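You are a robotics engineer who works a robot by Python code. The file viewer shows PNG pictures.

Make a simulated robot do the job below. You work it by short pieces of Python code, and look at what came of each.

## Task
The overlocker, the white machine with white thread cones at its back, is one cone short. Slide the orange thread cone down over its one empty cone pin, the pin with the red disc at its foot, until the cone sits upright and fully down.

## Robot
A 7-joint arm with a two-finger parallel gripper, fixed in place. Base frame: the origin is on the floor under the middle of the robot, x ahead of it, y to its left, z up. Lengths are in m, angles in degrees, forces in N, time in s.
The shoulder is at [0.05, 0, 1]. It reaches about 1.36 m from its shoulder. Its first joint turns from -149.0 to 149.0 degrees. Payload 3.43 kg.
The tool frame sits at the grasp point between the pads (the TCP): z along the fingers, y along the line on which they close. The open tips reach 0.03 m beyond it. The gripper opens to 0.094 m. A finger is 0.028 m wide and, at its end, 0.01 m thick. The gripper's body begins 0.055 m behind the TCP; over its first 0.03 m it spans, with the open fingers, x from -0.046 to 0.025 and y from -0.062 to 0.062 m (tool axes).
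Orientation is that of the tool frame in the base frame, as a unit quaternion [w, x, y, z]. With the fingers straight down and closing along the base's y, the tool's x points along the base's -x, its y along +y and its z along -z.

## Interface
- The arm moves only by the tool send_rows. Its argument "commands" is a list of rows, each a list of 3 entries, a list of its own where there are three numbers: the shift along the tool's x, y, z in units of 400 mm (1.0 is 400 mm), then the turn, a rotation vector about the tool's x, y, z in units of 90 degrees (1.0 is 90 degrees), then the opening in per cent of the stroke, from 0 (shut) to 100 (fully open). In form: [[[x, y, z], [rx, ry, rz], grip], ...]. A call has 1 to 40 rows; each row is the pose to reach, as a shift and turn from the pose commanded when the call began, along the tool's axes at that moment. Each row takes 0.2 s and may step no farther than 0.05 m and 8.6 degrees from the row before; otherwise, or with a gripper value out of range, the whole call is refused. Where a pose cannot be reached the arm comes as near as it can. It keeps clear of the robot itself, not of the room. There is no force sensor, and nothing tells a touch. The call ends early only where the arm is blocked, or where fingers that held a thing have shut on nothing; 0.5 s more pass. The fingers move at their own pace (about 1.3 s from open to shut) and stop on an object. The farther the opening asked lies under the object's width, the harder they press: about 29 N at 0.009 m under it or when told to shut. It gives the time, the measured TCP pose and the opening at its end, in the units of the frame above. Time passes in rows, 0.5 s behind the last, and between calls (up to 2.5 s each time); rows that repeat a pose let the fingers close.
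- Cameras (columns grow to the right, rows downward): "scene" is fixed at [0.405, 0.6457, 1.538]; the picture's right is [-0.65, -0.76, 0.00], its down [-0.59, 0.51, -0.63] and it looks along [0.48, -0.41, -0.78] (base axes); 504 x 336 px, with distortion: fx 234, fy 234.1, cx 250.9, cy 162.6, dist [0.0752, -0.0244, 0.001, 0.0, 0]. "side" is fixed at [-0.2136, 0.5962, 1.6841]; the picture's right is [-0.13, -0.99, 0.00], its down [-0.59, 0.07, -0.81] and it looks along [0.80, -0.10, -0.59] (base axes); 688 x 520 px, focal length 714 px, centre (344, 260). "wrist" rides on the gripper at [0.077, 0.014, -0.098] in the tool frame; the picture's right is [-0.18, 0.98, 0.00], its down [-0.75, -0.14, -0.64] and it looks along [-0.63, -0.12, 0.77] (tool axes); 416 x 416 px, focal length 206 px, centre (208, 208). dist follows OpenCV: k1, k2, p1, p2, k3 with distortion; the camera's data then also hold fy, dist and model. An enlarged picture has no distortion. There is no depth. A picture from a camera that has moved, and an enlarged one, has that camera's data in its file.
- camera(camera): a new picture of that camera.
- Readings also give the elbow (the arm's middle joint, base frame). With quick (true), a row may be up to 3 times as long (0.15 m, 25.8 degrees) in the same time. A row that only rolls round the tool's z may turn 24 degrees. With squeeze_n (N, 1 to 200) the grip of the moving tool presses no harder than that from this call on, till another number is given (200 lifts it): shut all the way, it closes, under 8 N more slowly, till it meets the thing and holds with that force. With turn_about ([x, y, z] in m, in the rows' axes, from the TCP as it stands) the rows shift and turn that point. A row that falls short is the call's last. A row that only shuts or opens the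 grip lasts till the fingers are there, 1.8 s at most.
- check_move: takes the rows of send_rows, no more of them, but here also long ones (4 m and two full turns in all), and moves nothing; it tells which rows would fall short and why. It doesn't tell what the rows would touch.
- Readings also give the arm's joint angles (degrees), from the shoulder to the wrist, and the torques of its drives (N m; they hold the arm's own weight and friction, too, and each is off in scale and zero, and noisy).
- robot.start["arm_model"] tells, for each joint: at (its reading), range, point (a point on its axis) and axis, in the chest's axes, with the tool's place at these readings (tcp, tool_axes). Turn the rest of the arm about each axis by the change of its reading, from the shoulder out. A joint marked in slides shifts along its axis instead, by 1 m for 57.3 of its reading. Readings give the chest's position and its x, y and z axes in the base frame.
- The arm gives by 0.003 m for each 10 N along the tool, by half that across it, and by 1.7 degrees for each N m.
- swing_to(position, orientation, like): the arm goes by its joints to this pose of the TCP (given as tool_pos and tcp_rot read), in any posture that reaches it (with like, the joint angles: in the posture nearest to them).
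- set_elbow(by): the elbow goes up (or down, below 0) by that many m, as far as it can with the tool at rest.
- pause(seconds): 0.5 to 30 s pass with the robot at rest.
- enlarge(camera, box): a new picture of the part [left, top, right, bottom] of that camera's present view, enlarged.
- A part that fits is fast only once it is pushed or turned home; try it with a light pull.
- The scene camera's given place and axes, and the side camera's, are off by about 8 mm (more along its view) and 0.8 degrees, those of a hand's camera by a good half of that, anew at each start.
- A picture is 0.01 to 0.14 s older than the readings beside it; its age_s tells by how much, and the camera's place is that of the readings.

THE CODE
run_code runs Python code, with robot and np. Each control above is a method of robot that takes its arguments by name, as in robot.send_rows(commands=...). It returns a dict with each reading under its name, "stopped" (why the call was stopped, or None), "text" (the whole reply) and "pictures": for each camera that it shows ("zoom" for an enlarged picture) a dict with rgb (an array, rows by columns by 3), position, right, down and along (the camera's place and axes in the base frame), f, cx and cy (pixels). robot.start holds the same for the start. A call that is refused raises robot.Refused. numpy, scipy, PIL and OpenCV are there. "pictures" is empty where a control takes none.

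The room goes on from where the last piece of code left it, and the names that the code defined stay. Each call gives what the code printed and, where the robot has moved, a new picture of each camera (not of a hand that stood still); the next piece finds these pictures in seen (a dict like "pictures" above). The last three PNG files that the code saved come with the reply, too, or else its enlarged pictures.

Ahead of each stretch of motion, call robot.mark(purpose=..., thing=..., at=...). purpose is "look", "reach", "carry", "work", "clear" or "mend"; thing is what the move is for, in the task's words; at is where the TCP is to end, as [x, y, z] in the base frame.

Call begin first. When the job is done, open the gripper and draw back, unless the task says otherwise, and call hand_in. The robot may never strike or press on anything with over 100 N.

Request:
begin()

```text
The code runs in /workdir/runs/start0.
time_s: 0.0
tool_pos: [0.9789, 0.1304, 1.1601]
tcp_rot: [0.001, 0.0, 1.0, 0.0]
gripper_width: 0.094
joint angles: [-7.9, 111.0, 12.9, 16.1, 0.0, -111.0, 7.9]
joint torques: [-0.43, 29.83, 14.18, 10.41, 0.06, -0.11, -0.05]
elbow: [0.886, 0.1155, 1.3251]
chest position: [0.0005, -0.0008, 0.9997]
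chest axes: [[1.0, 0.0, 0.0], [0.0, 1.0, 0.0], [0.0, 0.0, 1.0]]
at 0 s; pictures: scene, wrist, side
```

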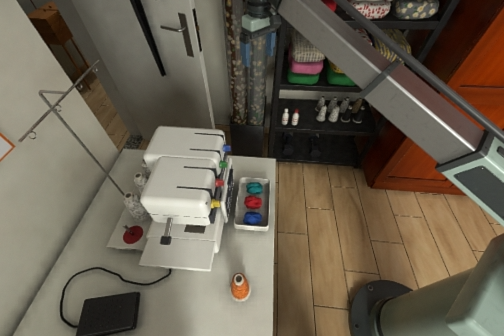

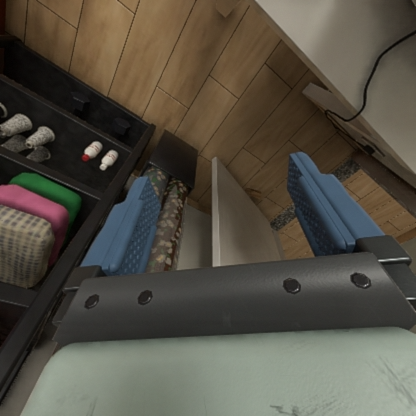

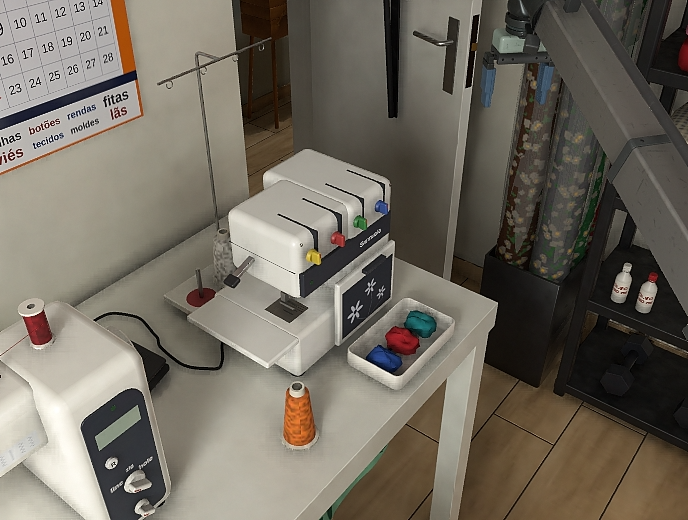

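```python
import json
print({k:(v if k!='pictures' else None) for k,v in robot.start.items()})
for c,p in robot.start['pictures'].items():
    print(c,{k:v for k,v in p.items() if k!='rgb'})
from PIL import Image
def save(p,n): Image.fromarray(np.asarray(p['rgb']).astype(np.uint8)).save(n)
Z={}
def zoom(cam,box,n):
    r=robot.enlarge(camera=cam,box=box)
    p=r['pictures']['zoom']; Z[n]=p; save(p,n+'.png')
    print(n,p['rgb'].shape,{k:v for k,v in p.items() if k!='rgb'})
    return p
zoom('side',[150,200,290,340],'sd_pin')
zoom('scene',[95,165,185,255],'sc_pin')
zoom('side',[250,365,350,465],'sd_cone')
```

```text
{'stopped': None, 'text': 'time_s: 0.0\ntool_pos: [0.9789, 0.1304, 1.1601]\ntcp_rot: [0.001, 0.0, 1.0, 0.0]\ngripper_width: 0.094\njoint angles: [-7.9, 111.0, 12.9, 16.1, 0.0, -111.0, 7.9]\njoint torques: [-0.43, 29.83, 14.18, 10.41, 0.06, -0.11, -0.05]\nelbow: [0.886, 0.1155, 1.3251]\nchest position: [0.0005, -0.0008, 0.9997]\nchest axes: [[1.0, 0.0, 0.0], [0.0, 1.0, 0.0], [0.0, 0.0, 1.0]]', 'time_s': 0.0, 'tool_pos': [0.9789, 0.1304, 1.1601], 'tcp_rot': [0.001, 0.0, 1.0, 0.0], 'gripper_width': 0.094, 'joint angles': [-7.9, 111.0, 12.9, 16.1, 0.0, -111.0, 7.9], 'joint torques': [-0.43, 29.83, 14.18, 10.41, 0.06, -0.11, -0.05], 'elbow': [0.886, 0.1155, 1.3251], 'chest position': [0.0005, -0.0008, 0.9997], 'chest axes': [[1.0, 0.0, 0.0], [0.0, 1.0, 0.0], [0.0, 0.0, 1.0]], 'pictures': None, 'arm_model': {'at': [-7.9, 110.97, 12.85, 16.07, 0.0, -110.97, 7.9], 'range': [[-147.0, 147.0], [38.0, 138.0], [0.0, 19.0], [0.0, 19.0], [-164.0, 164.0], [-115.0, 115.0], [-172.0, 172.0]], 'point': [[0.05, 0.0, -0.13], [0.05, 0.0, 0.0], [0.6089, 0.0776, 0.2163], [0.8869, 0.1161, 0.3239], [0.8869, 0.1161, 0.3239], [0.9794, 0.129, 0.3597], [0.9794, 0.129, 0.2947]], 'axis': [[0.0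, 0.0, -1.0], [0.1375, -0.9905, 0.0], [0.9249, 0.1284, 0.3579], [0.9249, 0.1284, 0.3579], [0.9249, 0.1284, 0.3579], [0.1374, -0.9905, 0.0001], [0.0001, -0.0001, -1.0]], 'slides': [False, False, True, True, False, False, False], 'tcp': [0.9794, 0.129, 0.1597], 'tool_axes': [[-1.0, 0.0, -0.0001], [0.0, 1.0, -0.0001], [0.0001, -0.0001, -1.0]]}}
scene {'position': array([0.405 , 0.6457, 1.538 ]), 'right': array([-0.6486, -0.7612,  0.    ]), 'down': array([-0.5932,  0.5054, -0.6267]), 'along': array([ 0.477 , -0.4064, -0.7793]), 'f': 234.0, 'cx': 250.9, 'cy': 162.6, 'fy': 234.1, 'dist': array([ 0.0752, -0.0244,  0.001 ,  0.    ,  0.    ]), 'model': 'radial', 'age_s': 0.074}
wrist {'position': array([0.9026, 0.1434, 1.2575]), 'right': array([1.839e-01, 9.829e-01, 2.000e-04]), 'down': array([ 0.7549, -0.1414,  0.6405]), 'along': array([ 0.6296, -0.1176, -0.7681]), 'f': 206.3, 'cx': 208.0, 'cy': 208.0, 'age_s': 0.033}
side {'position': array([-0.2136,  0.5962,  1.6841]), 'right': array([-0.1257, -0.9921,  0.    ]), 'down': array([-0.5868,  0.0744, -0.8063]), 'along': array([ 0.7999, -0.1014, -0.5915]), 'f': 714.3, 'cx': 344.0, 'cy': 260.0, 'age_s': 0.113}
sd_pin (520, 688, 3) {'position': array([-0.2136,  0.5962,  1.6841]), 'right': array([-0.1257, -0.9921,  0.    ]), 'down': array([-0.5868,  0.0744, -0.8063]), 'along': array([ 0.7999, -0.1014, -0.5915]), 'f': 2653.3, 'cx': 804.6, 'cy': 222.9, 'age_s': 0.113}
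sc_pin (332, 504, 3) {'position': array([0.405 , 0.6457, 1.538 ]), 'right': array([-0.6486, -0.7612,  0.    ]), 'down': array([-0.5932,  0.5054, -0.6267]), 'along': array([ 0.477 , -0.4064, -0.7793]), 'f': 876.6, 'cx': 657.7, 'cy': -8.3, 'age_s': 0.074}
sd_cone (520, 688, 3) {'position': array([-0.2136,  0.5962,  1.6841]), 'right': array([-0.1257, -0.9921,  0.    ]), 'down': array([-0.5868,  0.0744, -0.8063]), 'along': array([ 0.7999, -0.1014, -0.5915]), 'f': 3714.6, 'cx': 572.8, 'cy': -546.0, 'age_s': 0.113}
at 0 s; pictures: sd_pin.png, sc_pin.png, sd_cone.png
```

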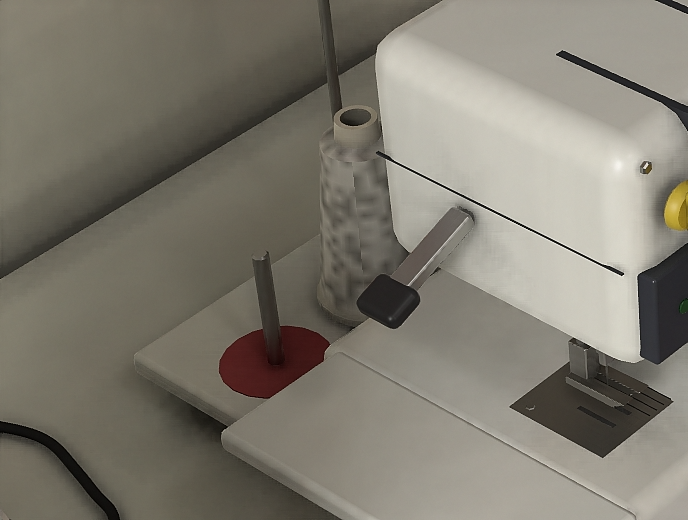

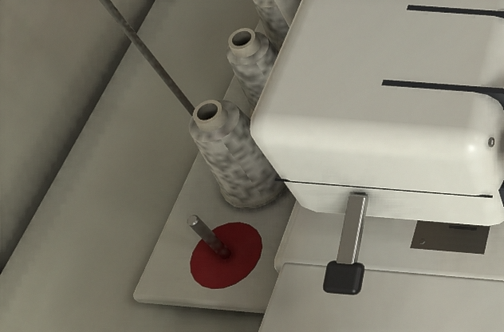

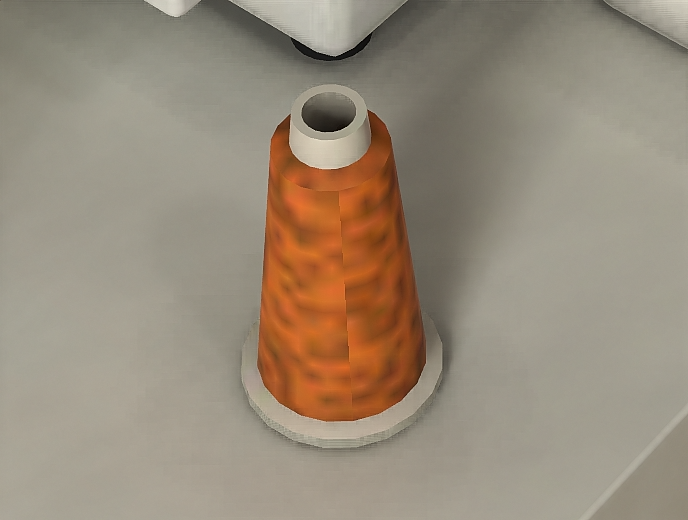

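```python
zoom('scene',[205,260,275,310],'sc_cone')
zoom('scene',[0,40,260,260],'sc_mach')
zoom('side',[130,20,410,340],'sd_mach')
```

```text
sc_cone (332, 504, 3) {'position': array([0.405 , 0.6457, 1.538 ]), 'right': array([-0.6486, -0.7612,  0.    ]), 'down': array([-0.5932,  0.5054, -0.6267]), 'along': array([ 0.477 , -0.4064, -0.7793]), 'f': 1628.7, 'cx': 326.5, 'cy': -667.0, 'age_s': 0.074}
sc_mach (332, 504, 3) {'position': array([0.405 , 0.6457, 1.538 ]), 'right': array([-0.6486, -0.7612,  0.    ]), 'down': array([-0.5932,  0.5054, -0.6267]), 'along': array([ 0.477 , -0.4064, -0.7793]), 'f': 358.5, 'cx': 394.3, 'cy': 184.5, 'age_s': 0.074}
sd_mach (520, 688, 3) {'position': array([-0.2136,  0.5962,  1.6841]), 'right': array([-0.1257, -0.9921,  0.    ]), 'down': array([-0.5868,  0.0744, -0.8063]), 'along': array([ 0.7999, -0.1014, -0.5915]), 'f': 1160.8, 'cx': 464.2, 'cy': 390.0, 'age_s': 0.113}
at 0 s; pictures: sc_cone.png, sc_mach.png, sd_mach.png
```

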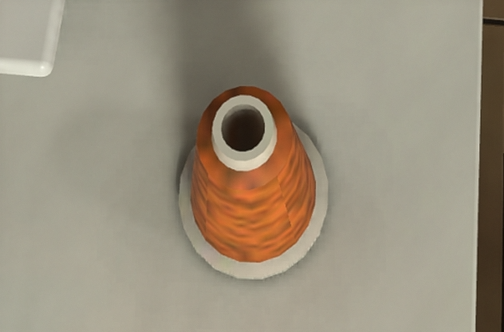

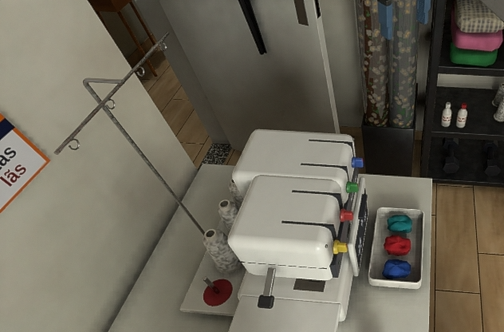

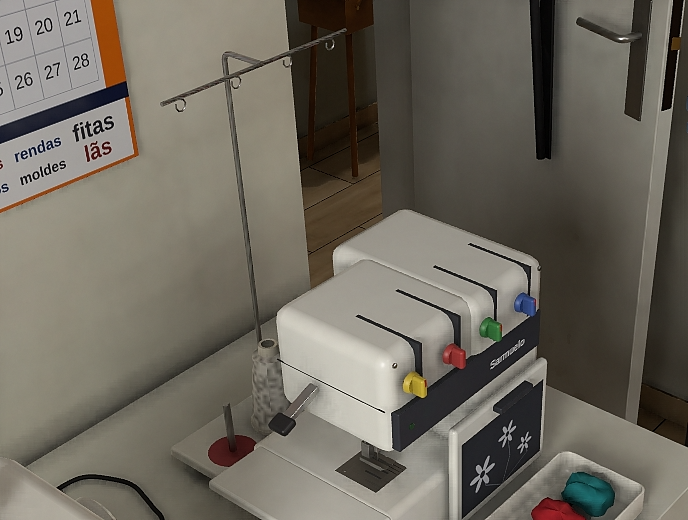

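```python
import cv2
def ray(p,uv):
    u,v=uv
    if 'dist' in p and p.get('dist') is not None:
        K=np.array([[p['f'],0,p['cx']],[0,p['fy'],p['cy']],[0,0,1.]])
        x,y=cv2.undistortPoints(np.array([[[u,v]]],float),K,np.array(p['dist']))[0,0]
    else:
        x,y=(u-p['cx'])/p['f'],(v-p['cy'])/p['f']
    d=x*np.array(p['right'])+y*np.array(p['down'])+np.array(p['along'])
    return np.array(p['position']),d/np.linalg.norm(d)
def tri(*obs):
    A=np.zeros((3,3));b=np.zeros(3);R=[]
    for p,uv in obs:
        o,d=ray(p,uv);M=np.eye(3)-np.outer(d,d);A+=M;b+=M@o;R.append((o,M))
    X=np.linalg.solve(A,b)
    return X,[np.linalg.norm(M@(X-o)) for o,M in R]
def proj(p,X):
    d=np.array(X)-p['position'];z=d@p['along']
    return np.array([p['cx']+p['f']*(d@p['right'])/z,p['cy']+p['f']*(d@p['down'])/z])
def onz(p,uv,z):
    o,d=ray(p,uv);return o+d*(z-o[2])/d[2]
np.set_printoptions(precision=4,suppress=True)
pts={
'cone_top':((Z['sd_cone'],(329,111)),(Z['sc_cone'],(243,127))),
'cone_base':((Z['sd_cone'],(342,364)),(Z['sc_cone'],(253,198))),
'pin_top':((Z['sd_pin'],(260.5,255)),(Z['sc_pin'],(193,220))),
'pin_base':((Z['sd_pin'],(275.5,360)),(Z['sc_pin'],(226,255))),
'white1_top':((Z['sd_pin'],(356,117)),(Z['sc_pin'],(207,111))),
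'plate_corner':((Z['sd_pin'],(135,355)),(Z['sc_pin'],(134,296))),
'lever_knob':((Z['sd_pin'],(389,295)),(Z['sc_pin'],(343,276))),
'bar_near':((Z['sd_mach'],(161,104)),(Z['sc_mach'],(55,153))),
'bar_far':((Z['sd_mach'],(346,31)),(Z['sc_mach'],(168,35))),
'pole_top':((Z['sd_mach'],(225,54)),(Z['sc_mach'],(85,81))),
'bar_mid':((Z['sd_mach'],(260,64)),(Z['sc_mach'],(121,83))),
'yellow':((Z['sd_mach'],(416,385)),(Z['sc_mach'],(341,248))),
'blue':((Z['sd_mach'],(526,305)),(Z['sc_mach'],(359,162))),
'screw':((Z['sd_pin'],(646,167)),(Z['sc_pin'],(491,142))),
'seam_back':((Z['sd_pin'],(377,153)),(Z['sc_pin'],(283,180))),
'slot1':((Z['sd_pin'],(560,54)),(Z['sc_pin'],(383,83))),
'bedcorner':((Z['sd_cone'],(178,14)),(Z['sc_cone'],(48,72))),
}
for k,o in pts.items(): print(k,*tri(*o))
S=robot.start['pictures']
print('table corner',tri((S['side'],(497,303)),(S['scene'],(276,158))))
print('bed corner back',tri((S['side'],(187,316)),(S['scene'],(139,264))))
```

```text
cone_top [0.5344 0.5733 0.9041] [np.float64(0.0016950679991039397), np.float64(0.0016950679991039562)]
cone_base [0.5327 0.5743 0.7966] [np.float64(0.0023279205028215), np.float64(0.002327920502821458)]
pin_top [0.8582 0.7321 0.8969] [np.float64(0.001136424243049617), np.float64(0.0011364242430494836)]
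pin_base [0.8564 0.7324 0.8316] [np.float64(0.0011380725164363225), np.float64(0.001138072516436444)]
white1_top [0.9097 0.6817 0.9401] [np.float64(0.0011936789240168963), np.float64(0.0011936789240167517)]
plate_corner [0.8737 0.804  0.8283] [np.float64(0.000963355746919807), np.float64(0.0009633557469199332)]
lever_knob [0.6925 0.6611 0.9924] [np.float64(0.0017175422431077122), np.float64(0.0017175422431077367)]
bar_near [0.8438 0.7481 1.2595] [np.float64(0.0011793580661210994), np.float64(0.0011793580661210467)]
bar_far [1.0287 0.5688 1.2548] [np.float64(0.002435997783163763), np.float64(0.0024359977831634547)]
pole_top [0.9678 0.6936 1.2592] [np.float64(0.0007232649920286215), np.float64(0.0007232649920284365)]
bar_mid [0.9319 0.6584 1.26  ] [np.float64(0.0015815564424257384), np.float64(0.001581556442425931)]
yellow [0.6654 0.5314 1.0437] [np.float64(0.00116283478054109), np.float64(0.0011628347805409144)]
blue [0.7895 0.4044 1.0456] [np.float64(0.00034043182011296553), np.float64(0.0003404318201128592)]
screw [0.6729 0.5504 1.0623] [np.float64(0.0014555831887846137), np.float64(0.001455583188784618)]
seam_back [0.7608 0.6617 1.0192] [np.float64(0.0003909637342796403), np.float64(0.00039096373427978046)]
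slot1 [0.7458 0.5809 1.0732] [np.float64(0.0013621898223914715), np.float64(0.0013621898223913707)]
bedcorner [0.6019 0.6151 0.8815] [np.float64(0.0016925593440928134), np.float64(0.001692559344092523)]
table corner (array([0.8089, 0.1665, 0.7978]), [np.float64(0.0011406745483383046), np.float64(0.0011406745483382868)])
bed corner back (array([0.7329, 0.7451, 0.8912]), [np.float64(0.0005192185708307683), np.float64(0.0005192185708305584)])
at 0 s; pictures: none, as the robot has not moved
```

```python
zoom('side',[450,0,630,136],'sd_hand')
zoom('scene',[200,0,400,130],'sc_hand')
zoom('side',[0,260,344,520],'sd_left')
print(onz(S['side'],(170,515),0.797), onz(S['side'],(170,490),0.85))
for uv in [(72,308),(215,222)]: print('table back',onz(S['side'],uv,0.797))
for uv in [(140,292),(84,298),(135,328)]: print('pedal',onz(S['scene'],uv,0.82))
for z in (1.0,1.05,1.1): print(z,[onz(S['side'],uv,z) for uv in [(55,302),(135,345),(70,410),(31,306)]])
```

```text
sd_hand (520, 688, 3) {'position': array([-0.2136,  0.5962,  1.6841]), 'right': array([-0.1257, -0.9921,  0.    ]), 'down': array([-0.5868,  0.0744, -0.8063]), 'along': array([ 0.7999, -0.1014, -0.5915]), 'f': 2730.4, 'cx': -405.2, 'cy': 993.8, 'age_s': 0.113}
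sc_hand (332, 504, 3) {'position': array([0.405 , 0.6457, 1.538 ]), 'right': array([-0.6486, -0.7612,  0.    ]), 'down': array([-0.5932,  0.5054, -0.6267]), 'along': array([ 0.477 , -0.4064, -0.7793]), 'f': 601.9, 'cx': 130.3, 'cy': 409.8, 'age_s': 0.074}
sd_left (520, 688, 3) {'position': array([-0.2136,  0.5962,  1.6841]), 'right': array([-0.1257, -0.9921,  0.    ]), 'down': array([-0.5868,  0.0744, -0.8063]), 'along': array([ 0.7999, -0.1014, -0.5915]), 'f': 1428.7, 'cx': 688.0, 'cy': 0.0, 'age_s': 0.113}
[0.4129 0.7645 0.797 ] [0.4151 0.7571 0.85  ]
table back [0.897  0.9828 0.797 ]
table back [1.167  0.7156 0.797 ]
pedal [0.6997 0.7832 0.82  ]
pedal [0.7825 0.8962 0.82  ]
pedal [0.6336 0.8235 0.82  ]
1.0 [array([0.6604, 0.9221, 1.    ]), array([0.5495, 0.793 , 1.    ]), array([0.4382, 0.8613, 1.    ]), array([0.6553, 0.9557, 1.    ])]
1.05 [array([0.5965, 0.8983, 1.05  ]), array([0.4937, 0.7786, 1.05  ]), array([0.3906, 0.8419, 1.05  ]), array([0.5917, 0.9294, 1.05  ])]
1.1 [array([0.5326, 0.8745, 1.1   ]), array([0.438 , 0.7642, 1.1   ]), array([0.3429, 0.8225, 1.1   ]), array([0.5282, 0.9031, 1.1   ])]
at 0 s; pictures: sd_hand.png, sc_hand.png, sd_left.png
```

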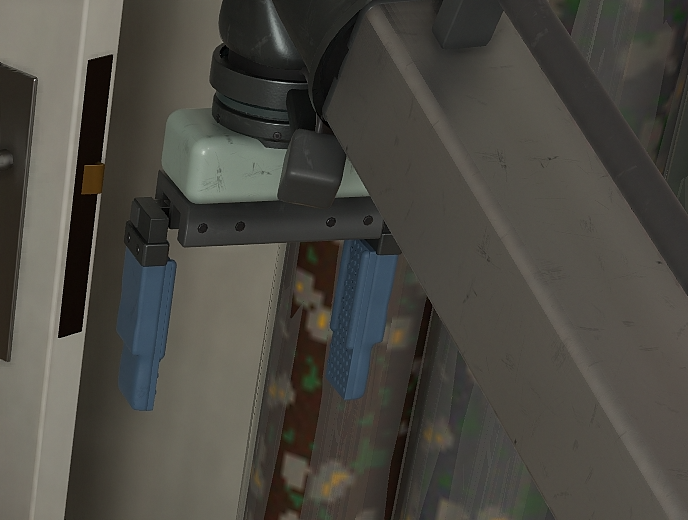

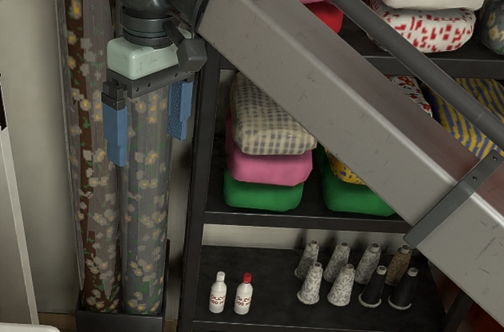

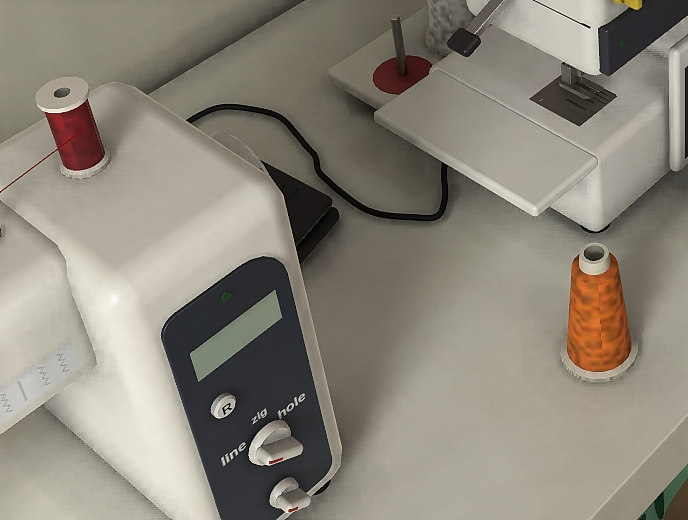

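```python
sh=np.array([0.05,0,1.0]);bd=np.array([0.9249,0.1284,0.3579]);bl=np.array([-0.1375,0.9905,0]);bu=np.cross(bd,bl)
def xs(obs):
    A=[];b=[]
    for p,uv in obs:
        o,d=ray(p,uv);o2=np.array([(o-sh)@bl,(o-sh)@bu]);d2=np.array([d@bl,d@bu]);n=np.array([-d2[1],d2[0]]);n/=np.linalg.norm(n);A.append(n);b.append(n@o2)
        print('  n',n,'dist',n@o2)
xs([(Z['sd_hand'],(325,120)),(Z['sd_hand'],(555,520)),(Z['sd_hand'],(372,8)),(Z['sd_hand'],(688,480)),(Z['sc_hand'],(197,35)),(Z['sc_hand'],(410,240)),(Z['sc_hand'],(255,0)),(Z['sc_hand'],(460,180)),(Z['sc_hand'],(300,0)),(Z['sc_hand'],(480,150))])
PIN=np.array([0.857,0.732,0]);av=np.array([0.718,-0.696,0]);av/=np.linalg.norm(av);bv=np.cross([0,0,1],av)
def ab(X): X=np.array(X)-PIN;return np.array([X@av,X@bv,X[2]])
def xyz(a,b,z): return PIN+a*av+b*bv+np.array([0,0,z])
for k,o in pts.items(): print(k,ab(tri(*o)[0]))
zoom('scene',[50,240,200,336],'sc_pedal')
zoom('side',[70,290,242,420],'sd_pedal')
zoom('scene',[120,110,290,280],'sc_m2')
```

```text
n [ 0.7726 -0.6349] dist 0.037999433993773785
  n [ 0.7731 -0.6343] dist 0.03869171710982139
  n [ 0.7462 -0.6658] dist -0.00029332852850387405
  n [ 0.7408 -0.6718] dist -0.007890914941997694
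  n [ 0.5517 -0.834 ] dist 0.038406600911600024
  n [ 0.5621 -0.8271] dist 0.04694873878252005
  n [ 0.4806 -0.877 ] dist -0.018433208056442184
  n [ 0.4804 -0.877 ] dist -0.01852613975738821
  n [ 0.4494 -0.8933] dist -0.04246993427442863
  n [ 0.4447 -0.8957] dist -0.04610722446376777
cone_top [-0.1212 -0.3385  0.9041]
cone_base [-0.1231 -0.3389  0.7966]
pin_top [0.0008 0.0009 0.8969]
pin_base [-0.0007 -0.0002  0.8316]
white1_top [0.0729 0.0006 0.9401]
plate_corner [-0.0381  0.0634  0.8283]
lever_knob [-0.0688 -0.1654  0.9924]
bar_near [-0.0207  0.0024  1.2595]
bar_far [0.2369 0.0023 1.2548]
pole_top [0.1063 0.0496 1.2592]
bar_mid [ 0.105  -0.0007  1.26  ]
yellow [ 0.002  -0.2774  1.0437]
blue [ 0.1795 -0.2822  1.0456]
screw [-0.0058 -0.2586  1.0623]
seam_back [-0.0202 -0.1174  1.0192]
slot1 [ 0.0253 -0.1859  1.0732]
bedcorner [-0.1018 -0.2615  0.8815]
sc_pedal (332, 504, 3) {'position': array([0.405 , 0.6457, 1.538 ]), 'right': array([-0.6486, -0.7612,  0.    ]), 'down': array([-0.5932,  0.5054, -0.6267]), 'along': array([ 0.477 , -0.4064, -0.7793]), 'f': 823.4, 'cx': 676.8, 'cy': -258.6, 'age_s': 0.074}
sd_pedal (520, 688, 3) {'position': array([-0.2136,  0.5962,  1.6841]), 'right': array([-0.1257, -0.9921,  0.    ]), 'down': array([-0.5868,  0.0744, -0.8063]), 'along': array([ 0.7999, -0.1014, -0.5915]), 'f': 2857.4, 'cx': 1096.0, 'cy': -120.0, 'age_s': 0.113}
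sc_m2 (332, 504, 3) {'position': array([0.405 , 0.6457, 1.538 ]), 'right': array([-0.6486, -0.7612,  0.    ]), 'down': array([-0.5932,  0.5054, -0.6267]), 'along': array([ 0.477 , -0.4064, -0.7793]), 'f': 463.9, 'cx': 340.3, 'cy': 103.6, 'age_s': 0.074}
at 0 s; pictures: sc_pedal.png, sd_pedal.png, sc_m2.png
```

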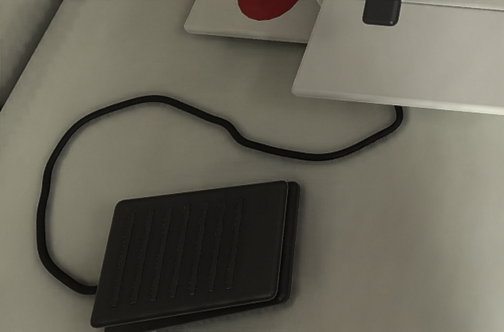

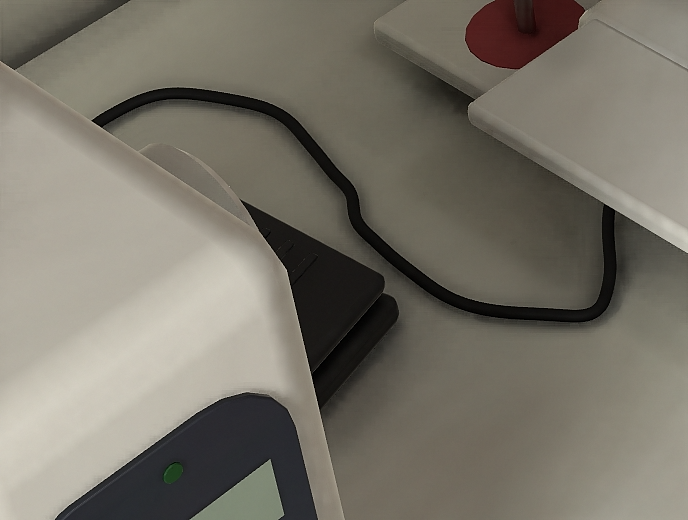

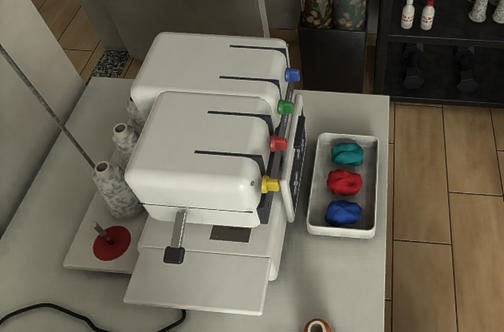

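```python
from scipy.spatial.transform import Rotation as Rot, Slerp
print('pedal',ab(tri((Z['sd_pedal'],(384,279)),(Z['sc_pedal'],(286,183)))[0]))
print('bed back',ab(tri((Z['sd_pedal'],(469,106)),(Z['sc_pedal'],(292,90)))[0]))
def Rq(q): return Rot.from_quat([q[1],q[2],q[3],q[0]])
def tool(theta,psi):
    t,p=np.radians([theta,psi]);h=np.sin(p)*av+np.cos(p)*bv;up=np.array([0,0,1.])
    z=np.sin(t)*h-np.cos(t)*up;x=-np.cos(t)*h-np.sin(t)*up
    return Rot.from_matrix(np.c_[x,np.cross(z,x),z])
# obstacles as boxes in (a,b,z)
OB={'head':([-0.025,-0.295,0.97],[0.25,-0.095,1.09]),'knob':([-0.088,-0.183,0.975],[-0.02,-0.148,1.02]),
'bed':([-0.105,-0.265,0.79],[0.26,-0.07,0.895]),'table':([-1,-0.43,0.7],[0.37,0.22,0.80]),
'm2':([-0.8,-0.31,0.79],[-0.32,-0.10,1.12]),'wheel':([-0.33,-0.24,0.97],[-0.29,-0.12,1.09]),'spool2':([-0.43,-0.21,1.1],[-0.35,-0.12,1.18]),
'tray':([0.02,-0.42,0.79],[0.25,-0.29,0.85]),'bar':([-0.025,-0.01,1.235],[0.24,0.055,1.265]),'white':([0.045,-0.03,0.83],[0.25,0.03,0.945]),
'pedal':([-0.26,-0.09,0.79],[-0.145,0.07,0.845]),'wall':([-1,0.21,0],[1,0.3,2])}
def body(P,R,cone=False,w=0.094):
    M=R.as_matrix();L=[]
    def add(n,l,r): L.append((n,P+M@np.array(l),r))
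    for s in(-1,1):
        for z in(0.02,-0.01,-0.04): add('finger',[0,s*(w/2+0.005),z],0.016)
        for x in(-0.036,0.015):
            for z in(-0.065,-0.1): add('body',[x,s*0.052,z],0.012)
    add('cam',[0.082,0.014,-0.106],0.025);add('flange',[0,0,-0.14],0.04);add('wrist',[0,0,-0.2],0.055)
    W=P-0.2*M[:,2];d=W-sh;n=np.linalg.norm(d);d/=n
    for s in np.arange(0.1,n-0.04,0.02): L.append(('boom',sh+s*d,0.042 if s>0.38+(n-0.5)/2+0.05 else 0.065))
    if cone:
        for dz,r in((-0.05,0.032),(-0.02,0.025),(0.02,0.02)): L.append(('cone',P+[0,0,dz],r))
    return L,n
def clear(path,cone=False,w=0.094,lim=0.06):
    best={};ns=[]
    for i,(P,R) in enumerate(path):
        L,n=body(P,R,cone,w);ns.append(n)
        for nm,X,r in L:
            q=ab(X)
            for k,(lo,hi) in OB.items():
                d=np.linalg.norm(np.maximum(0,np.maximum(np.array(lo)-q,q-np.array(hi))))-r
                if d<best.get((nm,k),(lim,))[0]: best[(nm,k)]=(round(float(d),3),i)
    print('wrist dist',round(min(ns),3),round(max(ns),3));print(sorted(best.items(),key=lambda t:t[1]))
def bez(C,s):
    C=[np.array(c,float) for c in C]
    while len(C)>1: C=[(1-s)*C[i]+s*C[i+1] for i in range(len(C)-1)]
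    return C[0]
def ease(n): 
    t=np.arange(1,n+1)/n; return 0.5*(t*t*(3-2*t))+0.5*(1-np.cos(np.pi*t))/2
def mkpath(C,R0,R1,n,rs=lambda s:s):
    ss=np.linspace(0,1,400);Q=np.array([bez(C,s) for s in ss]);l=np.r_[0,np.cumsum(np.linalg.norm(np.diff(Q,axis=0),axis=1))]
    sl=Slerp([0,1],Rot.concatenate([R0,R1]))
    return [(bez(C,np.interp(e*l[-1],l,ss) if l[-1]>1e-9 else e),sl(float(np.clip(rs(e),0,1)))) for e in ease(n)]
cur={'P':np.array(robot.start['tool_pos']),'R':Rq(robot.start['tcp_rot'])}
def rows(path,g):
    g=np.broadcast_to(g,len(path));Ri=cur['R'].inv()
    return [[(Ri.apply(P-cur['P'])/0.4).tolist(),((Ri*R).as_rotvec(degrees=True)/90).tolist(),float(gi)] for (P,R),gi in zip(path,g)]
def steps(path):
    pp=[(cur['P'],cur['R'])]+path
    print('max step',max(np.linalg.norm(pp[i+1][0]-pp[i][0]) for i in range(len(path))),max(np.degrees((pp[i][1].inv()*pp[i+1][1]).magnitude()) for i in range(len(path))))
TH=62
Rg=tool(TH,38);G=np.array([0.5335,0.574,0.797+0.07])
hg=np.sin(np.radians(38))*av+np.cos(np.radians(38))*bv
PRE=G-0.075*hg+[0,0,0.035]
print(PRE,ab(PRE),ab(cur['P']))
p1=mkpath([cur['P'],xyz(0.1,-0.45,1.17),xyz(-0.19,-0.44,1.08),PRE],cur['R'],Rg,22)
steps(p1);clear(p1,lim=0.08)
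print('to cone',min(np.linalg.norm(X-np.array([G[0],G[1],np.clip(X[2],0.8,0.9)]))-r-0.022 for P,R in p1 for n,X,r in body(P,R)[0]))
print(robot.check_move(commands=rows(p1,100))['text'])
Rp=tool(TH,96)
clear([(G,Rg)]);clear([(xyz(0,0,z),Rp) for z in np.arange(1.0,0.899,-0.02)],w=0.04)
print(robot.check_move(commands=rows([p1[7],p1[14],p1[-1],(G,Rg),(G+[0,0,0.2],Rg),(xyz(-0.12,-0.1,1.08),tool(TH,55)),(xyz(0,0,1.0),Rp),(xyz(0,0,0.9),Rp)],100))['text'])
```

```text
pedal [-0.1491 -0.0649  0.8214]
bed back [-0.0985 -0.0765  0.89  ]
[0.4592 0.5637 0.902 ] [-0.1685 -0.3977  0.902 ] [ 0.5063 -0.3471  1.1601]
max step 0.05587321609508664 4.337140099521767
wrist dist 0.582 1.0
[(('finger', 'head'), (0.06, 7)), (('cam', 'table'), (0.076, 21)), (('finger', 'table'), (0.077, 21))]
to cone 0.03940798280615098
every row is in reach
wrist dist 0.632 0.632
[(('cam', 'table'), (0.02, 0)), (('finger', 'bed'), (0.039, 0)), (('finger', 'table'), (0.042, 0))]
wrist dist 1.111 1.115
[(('finger', 'white'), (0.009, 5)), (('cam', 'pedal'), (0.011, 5)), (('body', 'bed'), (0.021, 5)), (('boom', 'knob'), (0.026, 4)), (('finger', 'bed'), (0.027, 5)), (('body', 'head'), (0.04, 4)), (('finger', 'head'), (0.052, 0)), (('cam', 'table'), (0.052, 5))]
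every row is in reach
at 0 s; pictures: scene, wrist, side
```

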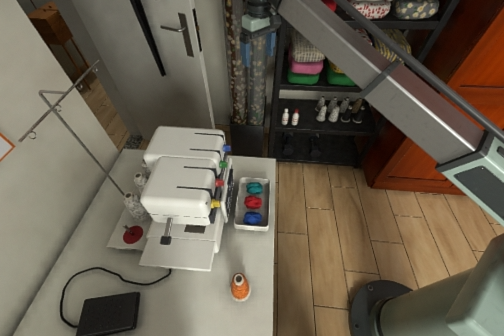

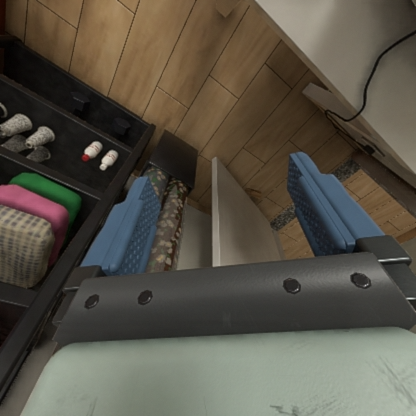

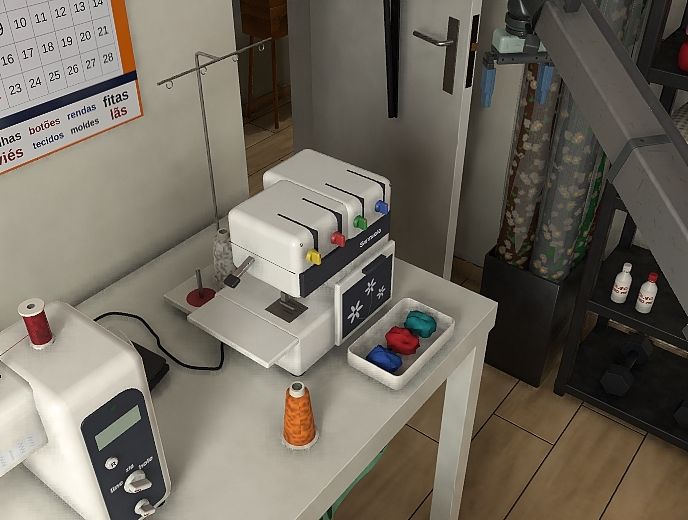

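```python
zoom('scene',[215,0,299,56],'sc_hand0')
import os; os.remove('sc_hand0.png')
TH=60
Rg=tool(TH,38);Rp=tool(TH,96)
p1=mkpath([cur['P'],xyz(0.1,-0.46,1.17),xyz(-0.19,-0.44,1.08),PRE],cur['R'],Rg,26)
steps(p1);clear(p1,lim=0.08)
LOG=[]
def go(path,g,**kw):
    r=robot.send_rows(commands=rows(path,g),**kw)
    print(r['text']);LOG.append(r)
    if r['stopped']: 
        print('STOPPED',r['stopped']);cur['P']=np.array(r['tool_pos']);cur['R']=Rq(r['tcp_rot'])
    else: cur['P'],cur['R']=path[-1]
    print('err',np.array(r['tool_pos'])-path[-1][0],(Rq(r['tcp_rot'])*path[-1][1].inv()).as_rotvec(degrees=True))
    return r
robot.mark(purpose='reach',thing='orange thread cone',at=G.tolist())
r1=go(p1,100)
zoom('side',[190,330,362,460],'sd_pre')
zoom('scene',[195,250,321,334],'sc_pre')
zoom('wrist',[0,0,416,416],'wr_pre')
```

```text
sc_hand0 (332, 504, 3) {'position': array([0.405 , 0.6457, 1.538 ]), 'right': array([-0.6486, -0.7612,  0.    ]), 'down': array([-0.5932,  0.5054, -0.6267]), 'along': array([ 0.477 , -0.4064, -0.7793]), 'f': 1426.2, 'cx': 215.4, 'cy': 967.7, 'age_s': 0.074}
max step 0.04739480975767088 3.5563396500188786
wrist dist 0.584 1.001
[(('finger', 'head'), (0.062, 8)), (('finger', 'table'), (0.076, 25))]
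time_s: 5.6
tool_pos: [0.4599, 0.5622, 0.9028]
tcp_rot: [0.498, -0.061, 0.865, 0.033]
gripper_width: 0.094
joint angles: [-66.1, 90.3, 1.2, 3.9, -55.5, -63.0, 72.2]
joint torques: [-0.56, 17.92, -1.2, 1.85, -0.71, 0.18, -0.05]
elbow: [0.2487, 0.4474, 1.0017]
joints allow a turn about the tool's z of: [100.0, -240.0]
chest position: [0.0005, -0.0008, 0.9997]
chest axes: [[1.0, 0.0, 0.0], [0.0, 1.0, 0.0], [0.0, 0.0, 1.0]]
err [ 0.0007 -0.0015  0.0008] [-0.2291  0.1242  0.0552]
sd_pre (520, 688, 3) {'position': array([-0.2136,  0.5962,  1.6841]), 'right': array([-0.1257, -0.9921,  0.    ]), 'down': array([-0.5868,  0.0744, -0.8063]), 'along': array([ 0.7999, -0.1014, -0.5915]), 'f': 2857.4, 'cx': 616.0, 'cy': -280.0, 'age_s': 0.092}
sc_pre (332, 504, 3) {'position': array([0.405 , 0.6457, 1.538 ]), 'right': array([-0.6486, -0.7612,  0.    ]), 'down': array([-0.5932,  0.5054, -0.6267]), 'along': array([ 0.477 , -0.4064, -0.7793]), 'f': 950.4, 'cx': 223.6, 'cy': -345.3, 'age_s': 0.052}
wr_pre (416, 416, 3) {'position': array([0.3357, 0.5597, 0.8855]), 'right': array([-0.0472,  0.9868,  0.1546]), 'down': array([-0.156 , -0.1601,  0.9747]), 'along': array([0.9866, 0.0218, 0.1615]), 'f': 206.3, 'cx': 208.0, 'cy': 208.0, 'age_s': 0.045}
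at 6 s; pictures: scene, wrist, side, sd_pre.png, sc_pre.png, wr_pre.png
```

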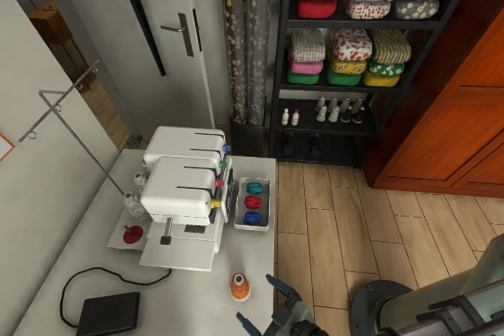

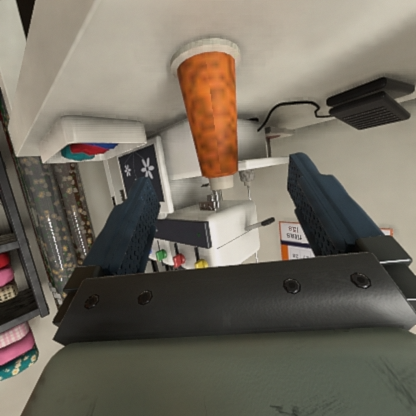

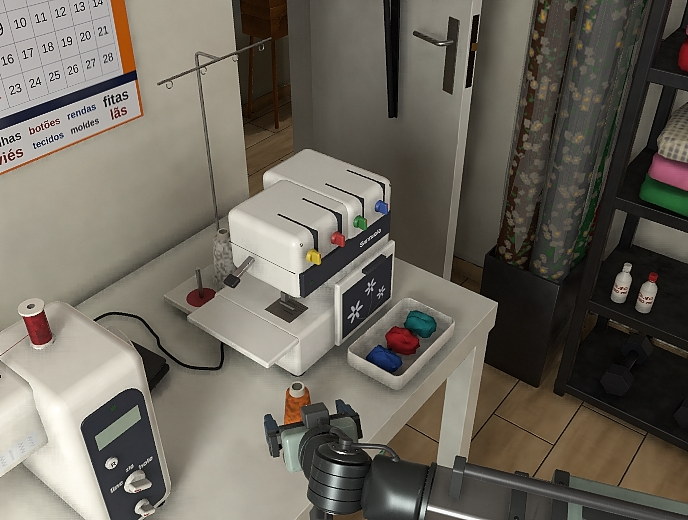

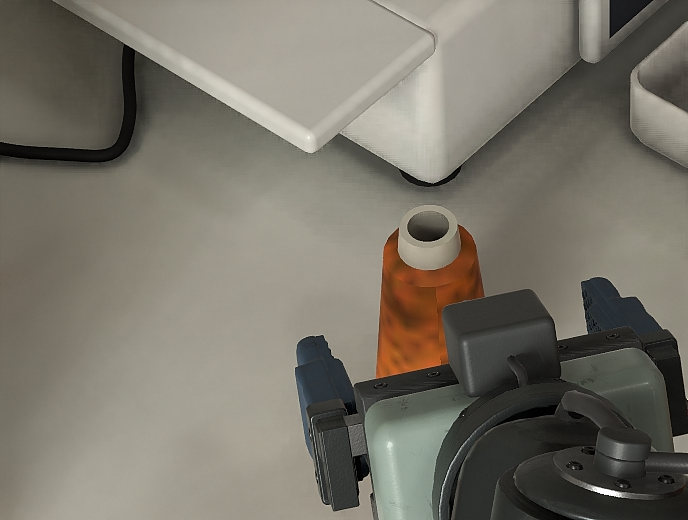

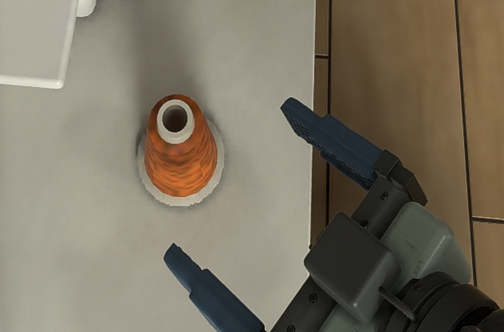

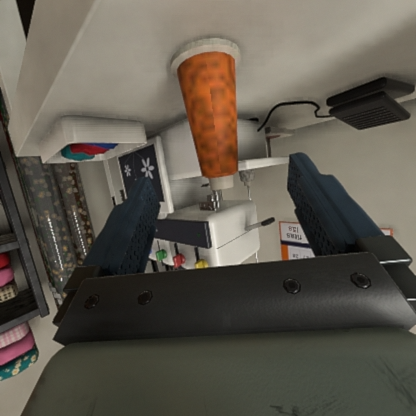

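```python
def zoom(cam,box,n,up=1):
    r=robot.enlarge(camera=cam,box=box)
    p=dict(r['pictures']['zoom'])
    if up!=1:
        p['rgb']=cv2.resize(np.asarray(p['rgb']).astype(np.uint8),None,fx=up,fy=up,interpolation=cv2.INTER_CUBIC)
        for k in('f','cx','cy'):p[k]*=up
    p['cam']=cam;p['P']=np.array(LOG[-1]['tool_pos']);p['R']=Rq(LOG[-1]['tcp_rot'])
    Z[n]=p; save(p,n+'.png')
    print(n,p['rgb'].shape,p['f'],p['cx'],p['cy'])
    return p
zoom('wrist',[125,30,295,200],'wr_cone',2)
zoom('wrist',[235,110,305,180],'wr_pin',2)
zoom('wrist',[140,160,290,310],'wr_head',2)
```

```text
wr_cone (832, 832, 3) 1009.6 406.2 871.2
wr_pin (832, 832, 3) 2451.8 -321.0 1164.8
wr_head (832, 832, 3) 1144.2 377.2 266.2
at 6 s; pictures: wr_cone.png, wr_pin.png, wr_head.png
```

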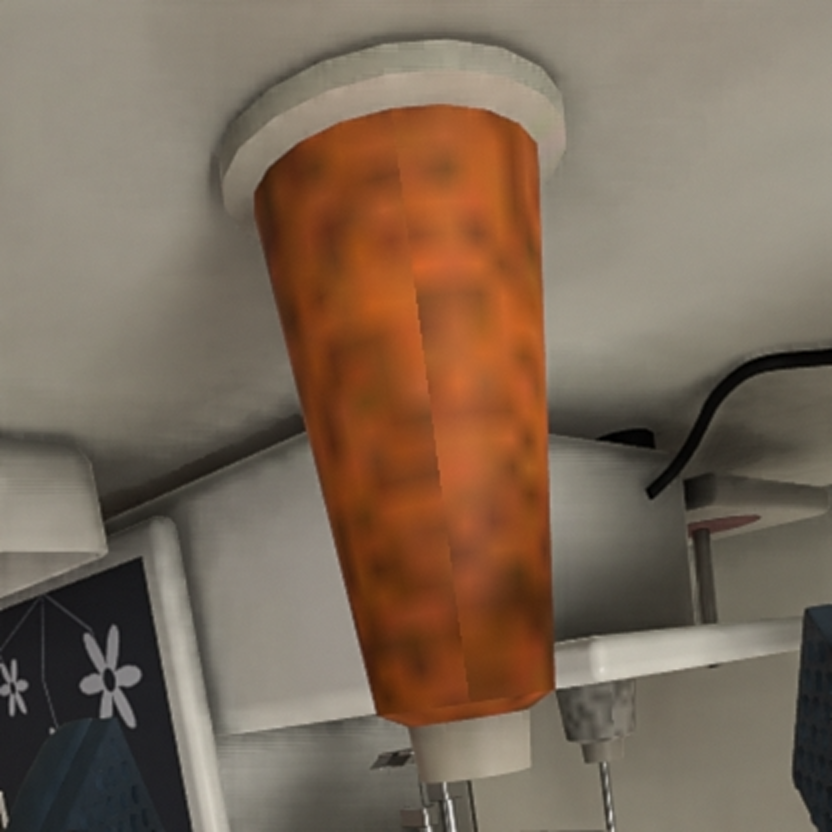

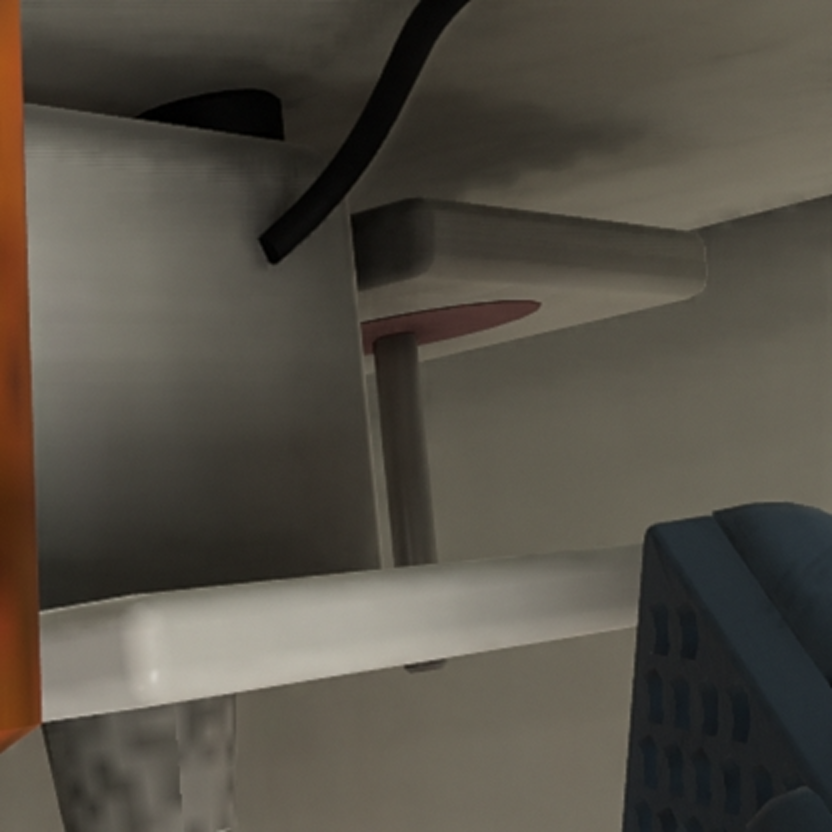

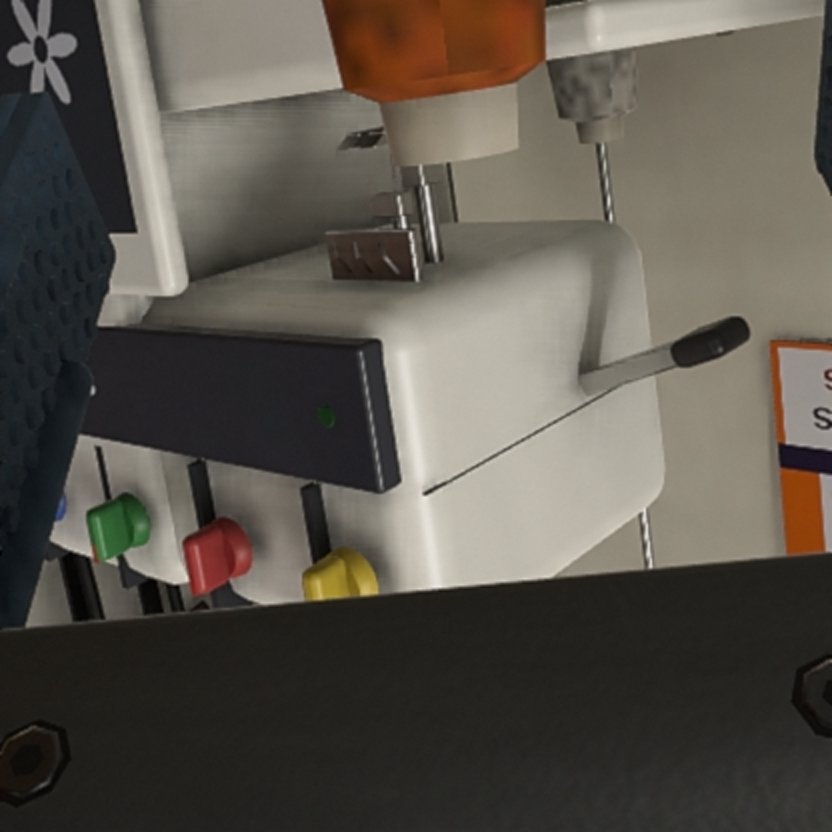

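```python
from scipy.optimize import least_squares
P0=np.array(robot.start['tool_pos']);R0=Rq(robot.start['tcp_rot'])
for n,p in list(Z.items()):
    if 'cam' not in p:
        p=Z[n]=dict(p);p['cam']={'sd':'side','sc':'scene','wr':'wrist'}[n[:2]]
        if n.endswith('_pre'): p['P']=np.array(r1['tool_pos']);p['R']=Rq(r1['tcp_rot'])
        else: p['P']=P0;p['R']=R0
WO={
'cone_top':[('sd_cone',329,111),('sc_cone',243,127),('wr_head',455,156)],
'cone_base':[('sd_cone',342,362),('sc_cone',253,198),('wr_cone',393,166)],
'pin_top':[('sd_pin',260.5,255),('sc_pin',193,220),('wr_pin',426,670)],
'pin_base':[('sd_pin',275.5,360),('sc_pin',226,255),('wr_pin',394,335)],
'white1_top':[('sd_pin',356,117),('sc_pin',207,111),('wr_head',602,141)],
'lever_knob':[('sd_pin',389,300),('sc_pin',343,277),('wr_head',710,343)],
'bar_near':[('sd_mach',161,104),('sc_mach',55,153)],
'pole_top':[('sd_mach',225,54),('sc_mach',85,81)],
'yellow':[('sd_mach',416,385),('sc_m2',271,185),('wr_head',341,584)],
'red':[('sd_mach',455,356),('sc_m2',279,143),('wr_head',217,555)],
'green':[('sd_mach',491,329),('sc_m2',285,108),('wr_head',118,527)],
'blue':[('sd_mach',526,305),('sc_m2',292,75)],
'screw':[('sd_pin',646,167),('sc_pin',491,142)],
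'seam_back':[('sd_pin',377,153),('sc_pin',283,180)],
'seam_front':[('sd_pin',623,273),('wr_head',424,493),('sc_m2',255,211)],
'slot1':[('sd_pin',558,53),('sc_pin',383,83)],
}
# tool points: functions of g=(sx,y1,y2,sz,tipy,tipz)
TO=[]
def scr(sx,k): return lambda g:np.array([sx*g[0],[g[2],g[1],-g[1],-g[2]][k],g[3]])
def tip(s): return lambda g:np.array([0,s*g[4],g[5]])
for k,uv in enumerate([(361,280),(292,286),(145,297),(92,301)]): TO.append((scr(1,k),'wr_pre',uv,0.001))
for k,uv in enumerate([(202,228),(239,226),(331,222),(368,220)]): TO.append((scr(1,k),'sd_hand',uv,0.0015))
for k,uv in enumerate([(381,387),(433,374),(563,349),(613,337)]): TO.append((scr(-1,k),'sd_pre',uv,0.0012))
for k,uv in [(3,(384,196)),(1,(313,297)),(0,(291,328))]: TO.append((scr(-1,k),'sc_pre',uv,0.0012))
TO+=[(tip(1),'sc_pre',(170,250),0.002),(tip(-1),'sc_pre',(288,104),0.002),(tip(1),'sd_hand',(137,402),0.002),(tip(-1),'sd_hand',(347,391),0.002)]
CI={'side':0,'scene':1,'wrist':2}
def corr(p,E):
    e=E[CI[p['cam']]];q=dict(p)
    if p['cam']=='wrist': dt=p['R'].apply(e[:3]);dR=Rot.from_rotvec(p['R'].apply(e[3:]))
    else: dt=e[:3];dR=Rot.from_rotvec(e[3:])
    q['position']=p['position']+dt
    for k in('right','down','along'): q[k]=dR.apply(p[k])
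    return q
def mres(q,X,uv): return (proj(q,X)-np.array(uv))/q['f']*((X-q['position'])@q['along'])
def BA(verbose=True):
    names=list(WO);X0=np.array([tri(*[(Z[n],(u,v)) for n,u,v in WO[k]])[0] for k in names])
    g0=np.array([0.02,0.022,0.04,-0.062,0.052,0.03])
    used={n for k in names for n,u,v in WO[k]}|{t[1] for t in TO}
    def f(x,show=False):
        E=x[:18].reshape(3,6);g=x[18:24];X=dict(zip(names,x[24:].reshape(-1,3)));C={n:corr(Z[n],E) for n in used};r=[]
        for i,s in enumerate((1,1,0.55)): r+=[E[i,:3]/(0.007*s),E[i,3:]/np.radians(0.6*s)]
        r.append((g-g0)/[.01,.01,.01,.01,.001,.001])
        for k in names:
            for n,u,v in WO[k]:
                e=mres(C[n],X[k],(u,v));r.append(e/(0.0005 if k.startswith(('pin','cone_top','white')) else 0.001))
                if show: print(k,n,(e*1000).round(1))
        for fn,n,uv,s in TO:
            e=mres(C[n],Z[n]['P']+Z[n]['R'].apply(fn(g)),uv);r.append(e/s)
            if show: print('tool',n,(e*1000).round(1))
        r+=[(X['cone_top']-X['cone_base'])[:2]/0.0005,(X['pin_top']-X['pin_base'])[:2]/0.0003,[(X['yellow']-X['blue'])[2]/0.001,(X['seam_back']-X['seam_front'])[2]/0.001]]
        return np.concatenate(r)
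    s=least_squares(f,np.r_[np.zeros(18),g0,X0.ravel()],loss='soft_l1',x_scale=0.001)
    if verbose:f(s.x,True)
    return s.x[:18].reshape(3,6),s.x[18:24],dict(zip(names,s.x[24:].reshape(-1,3)))
E,g,X=BA();print(E,g)
for k in X: print(k,X[k],ab(X[k]))
```

```text
cone_top sd_cone [-0.1 -0.2]
cone_top sc_cone [0.3 0.3]
cone_top wr_head [ 0.1 -0.1]
cone_base sd_cone [-0.4 -0.3]
cone_base sc_cone [-0.1 -1.7]
cone_base wr_cone [-0.5 -0.3]
pin_top sd_pin [-0.  -0.3]
pin_top sc_pin [-0.   0.1]
pin_top wr_pin [ 0.2 -0.2]
pin_base sd_pin [0.3 0.5]
pin_base sc_pin [-0.1 -0.2]
pin_base wr_pin [-0.   0.2]
white1_top sd_pin [-0.3 -0.1]
white1_top sc_pin [0.1 0.1]
white1_top wr_head [-0.2  0. ]
lever_knob sd_pin [-0.2 -0.5]
lever_knob sc_pin [ 1.  -0.2]
lever_knob wr_head [ 0.6 -0.3]
bar_near sd_mach [-0.4 -0.1]
bar_near sc_mach [ 0.3 -0.1]
pole_top sd_mach [-0.2  0. ]
pole_top sc_mach [ 0.1 -0.1]
yellow sd_mach [-0.   0.4]
yellow sc_m2 [-1.1  0. ]
yellow wr_head [-0.7  0.5]
red sd_mach [ 0.4 -0.1]
red sc_m2 [-0.6  0.4]
red wr_head [-0.2  0.1]
green sd_mach [0.  0.5]
green sc_m2 [ 0.4 -0.7]
green wr_head [ 0.7 -0. ]
blue sd_mach [0.1 0.1]
blue sc_m2 [-0.1  0. ]
screw sd_pin [-0.3  0.1]
screw sc_pin [ 0.2 -0.2]
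seam_back sd_pin [2.  0.6]
seam_back sc_pin [-1.6  0.1]
seam_front sd_pin [ 0.8 -0.1]
seam_front wr_head [-0.3  0.4]
seam_front sc_m2 [-1.4  0.5]
slot1 sd_pin [ 0. -0.]
slot1 sc_pin [-0.  0.]
tool wr_pre [-0.4 -0.4]
tool wr_pre [ 0.1 -0.4]
tool wr_pre [0.  0.2]
tool wr_pre [0.2 0.4]
tool sd_hand [ 0.4 -0.6]
tool sd_hand [ 0.4 -0.5]
tool sd_hand [ 0.4 -0.4]
tool sd_hand [ 0.2 -0.2]
tool sd_pre [-0.1 -0.3]
tool sd_pre [0.1 0.4]
tool sd_pre [-0.1 -0.1]
tool sd_pre [0.3 0.4]
tool sc_pre [ 0.  -0.7]
tool sc_pre [-0.1 -0.2]
tool sc_pre [-0.1 -0. ]
tool sc_pre [2.  2.8]
tool sc_pre [0.3 3.9]
tool sd_hand [-0.6  0.9]
tool sd_hand [-1.7  1.3]
[[-0.0053  0.0015  0.002  -0.0036  0.0028  0.0035]
 [-0.0001  0.0013 -0.0017 -0.0059  0.0032  0.0069]
 [ 0.0032 -0.0063  0.0009  0.0074 -0.0048 -0.0001]] [ 0.0227  0.0219  0.0395 -0.0667  0.0524  0.0302]
cone_top [0.5329 0.5729 0.8987] [-0.122  -0.3398  0.8987]
cone_base [0.5326 0.573  0.7896] [-0.1222 -0.3399  0.7896]
pin_top [0.8573 0.7343 0.8905] [-0.0014  0.0018  0.8905]
pin_base [0.8573 0.7344 0.8222] [-0.0015  0.0019  0.8222]
white1_top [0.9093 0.6841 0.934 ] [0.0709 0.002  0.934 ]
lever_knob [0.6922 0.6624 0.9843] [-0.0699 -0.1647  0.9843]
bar_near [0.8447 0.7522 1.2545] [-0.0229  0.006   1.2545]
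pole_top [0.9654 0.6976 1.2559] [0.1018 0.0507 1.2559]
yellow [0.6691 0.5319 1.0357] [ 0.0044 -0.2745  1.0357]
red [0.7115 0.4892 1.0371] [ 0.0645 -0.2756  1.0371]
green [0.754  0.4479 1.0371] [ 0.1238 -0.2757  1.0371]
blue [0.7978 0.4045 1.0358] [ 0.1854 -0.2763  1.0358]
screw [0.6732 0.5513 1.0574] [-0.0062 -0.2577  1.0574]
seam_back [0.7642 0.6635 1.0098] [-0.0189 -0.1138  1.0098]
seam_front [0.6655 0.5619 1.0095] [-0.0191 -0.2554  1.0095]
slot1 [0.7451 0.583  1.0696] [ 0.0233 -0.1849  1.0696]
at 6 s; pictures: none, as the robot has not moved
```

```python
G=np.array([0.5328,0.5735,0.862])
p2=mkpath([cur['P'],G],Rg,Rg,6)
steps(p2)
robot.mark(purpose='reach',thing='orange thread cone',at=G.tolist())
r2=go(p2+[p2[-1]],[100,100,100,95,88,80,0],squeeze_n=22)
zoom('side',[214,350,386,480],'sd_g')
zoom('scene',[205,260,289,316],'sc_g',2)
zoom('wrist',[70,0,330,260],'wr_g',2)
```

```text
max step 0.02069192079453127 1.913715440039813e-14
time_s: 8.3
tool_pos: [0.5314, 0.5724, 0.8617]
tcp_rot: [0.499, -0.06, 0.864, 0.035]
gripper_width: 0.0492
joint angles: [-60.4, 86.6, 2.4, 5.1, -55.8, -56.1, 72.4]
joint torques: [-0.17, 20.42, -3.73, -0.94, -0.76, 0.18, -0.05]
elbow: [0.3117, 0.4595, 0.9691]
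joints allow a turn about the tool's z of: [100.0, -240.0]
chest position: [0.0005, -0.0008, 0.9997]
chest axes: [[1.0, 0.0, 0.0], [0.0, 1.0, 0.0], [0.0, 0.0, 1.0]]
err [-0.0014 -0.0011 -0.0003] [ 0.0367 -0.0143  0.0735]
sd_g (520, 688, 3) 2857.4 520.0 -360.0
sc_g (664, 1008, 3) 2849.6 550.4 -1159.6
wr_g (832, 832, 3) 660.0 441.6 665.6
at 8 s; pictures: scene, wrist, side, sd_g.png, sc_g.png, wr_g.png
```

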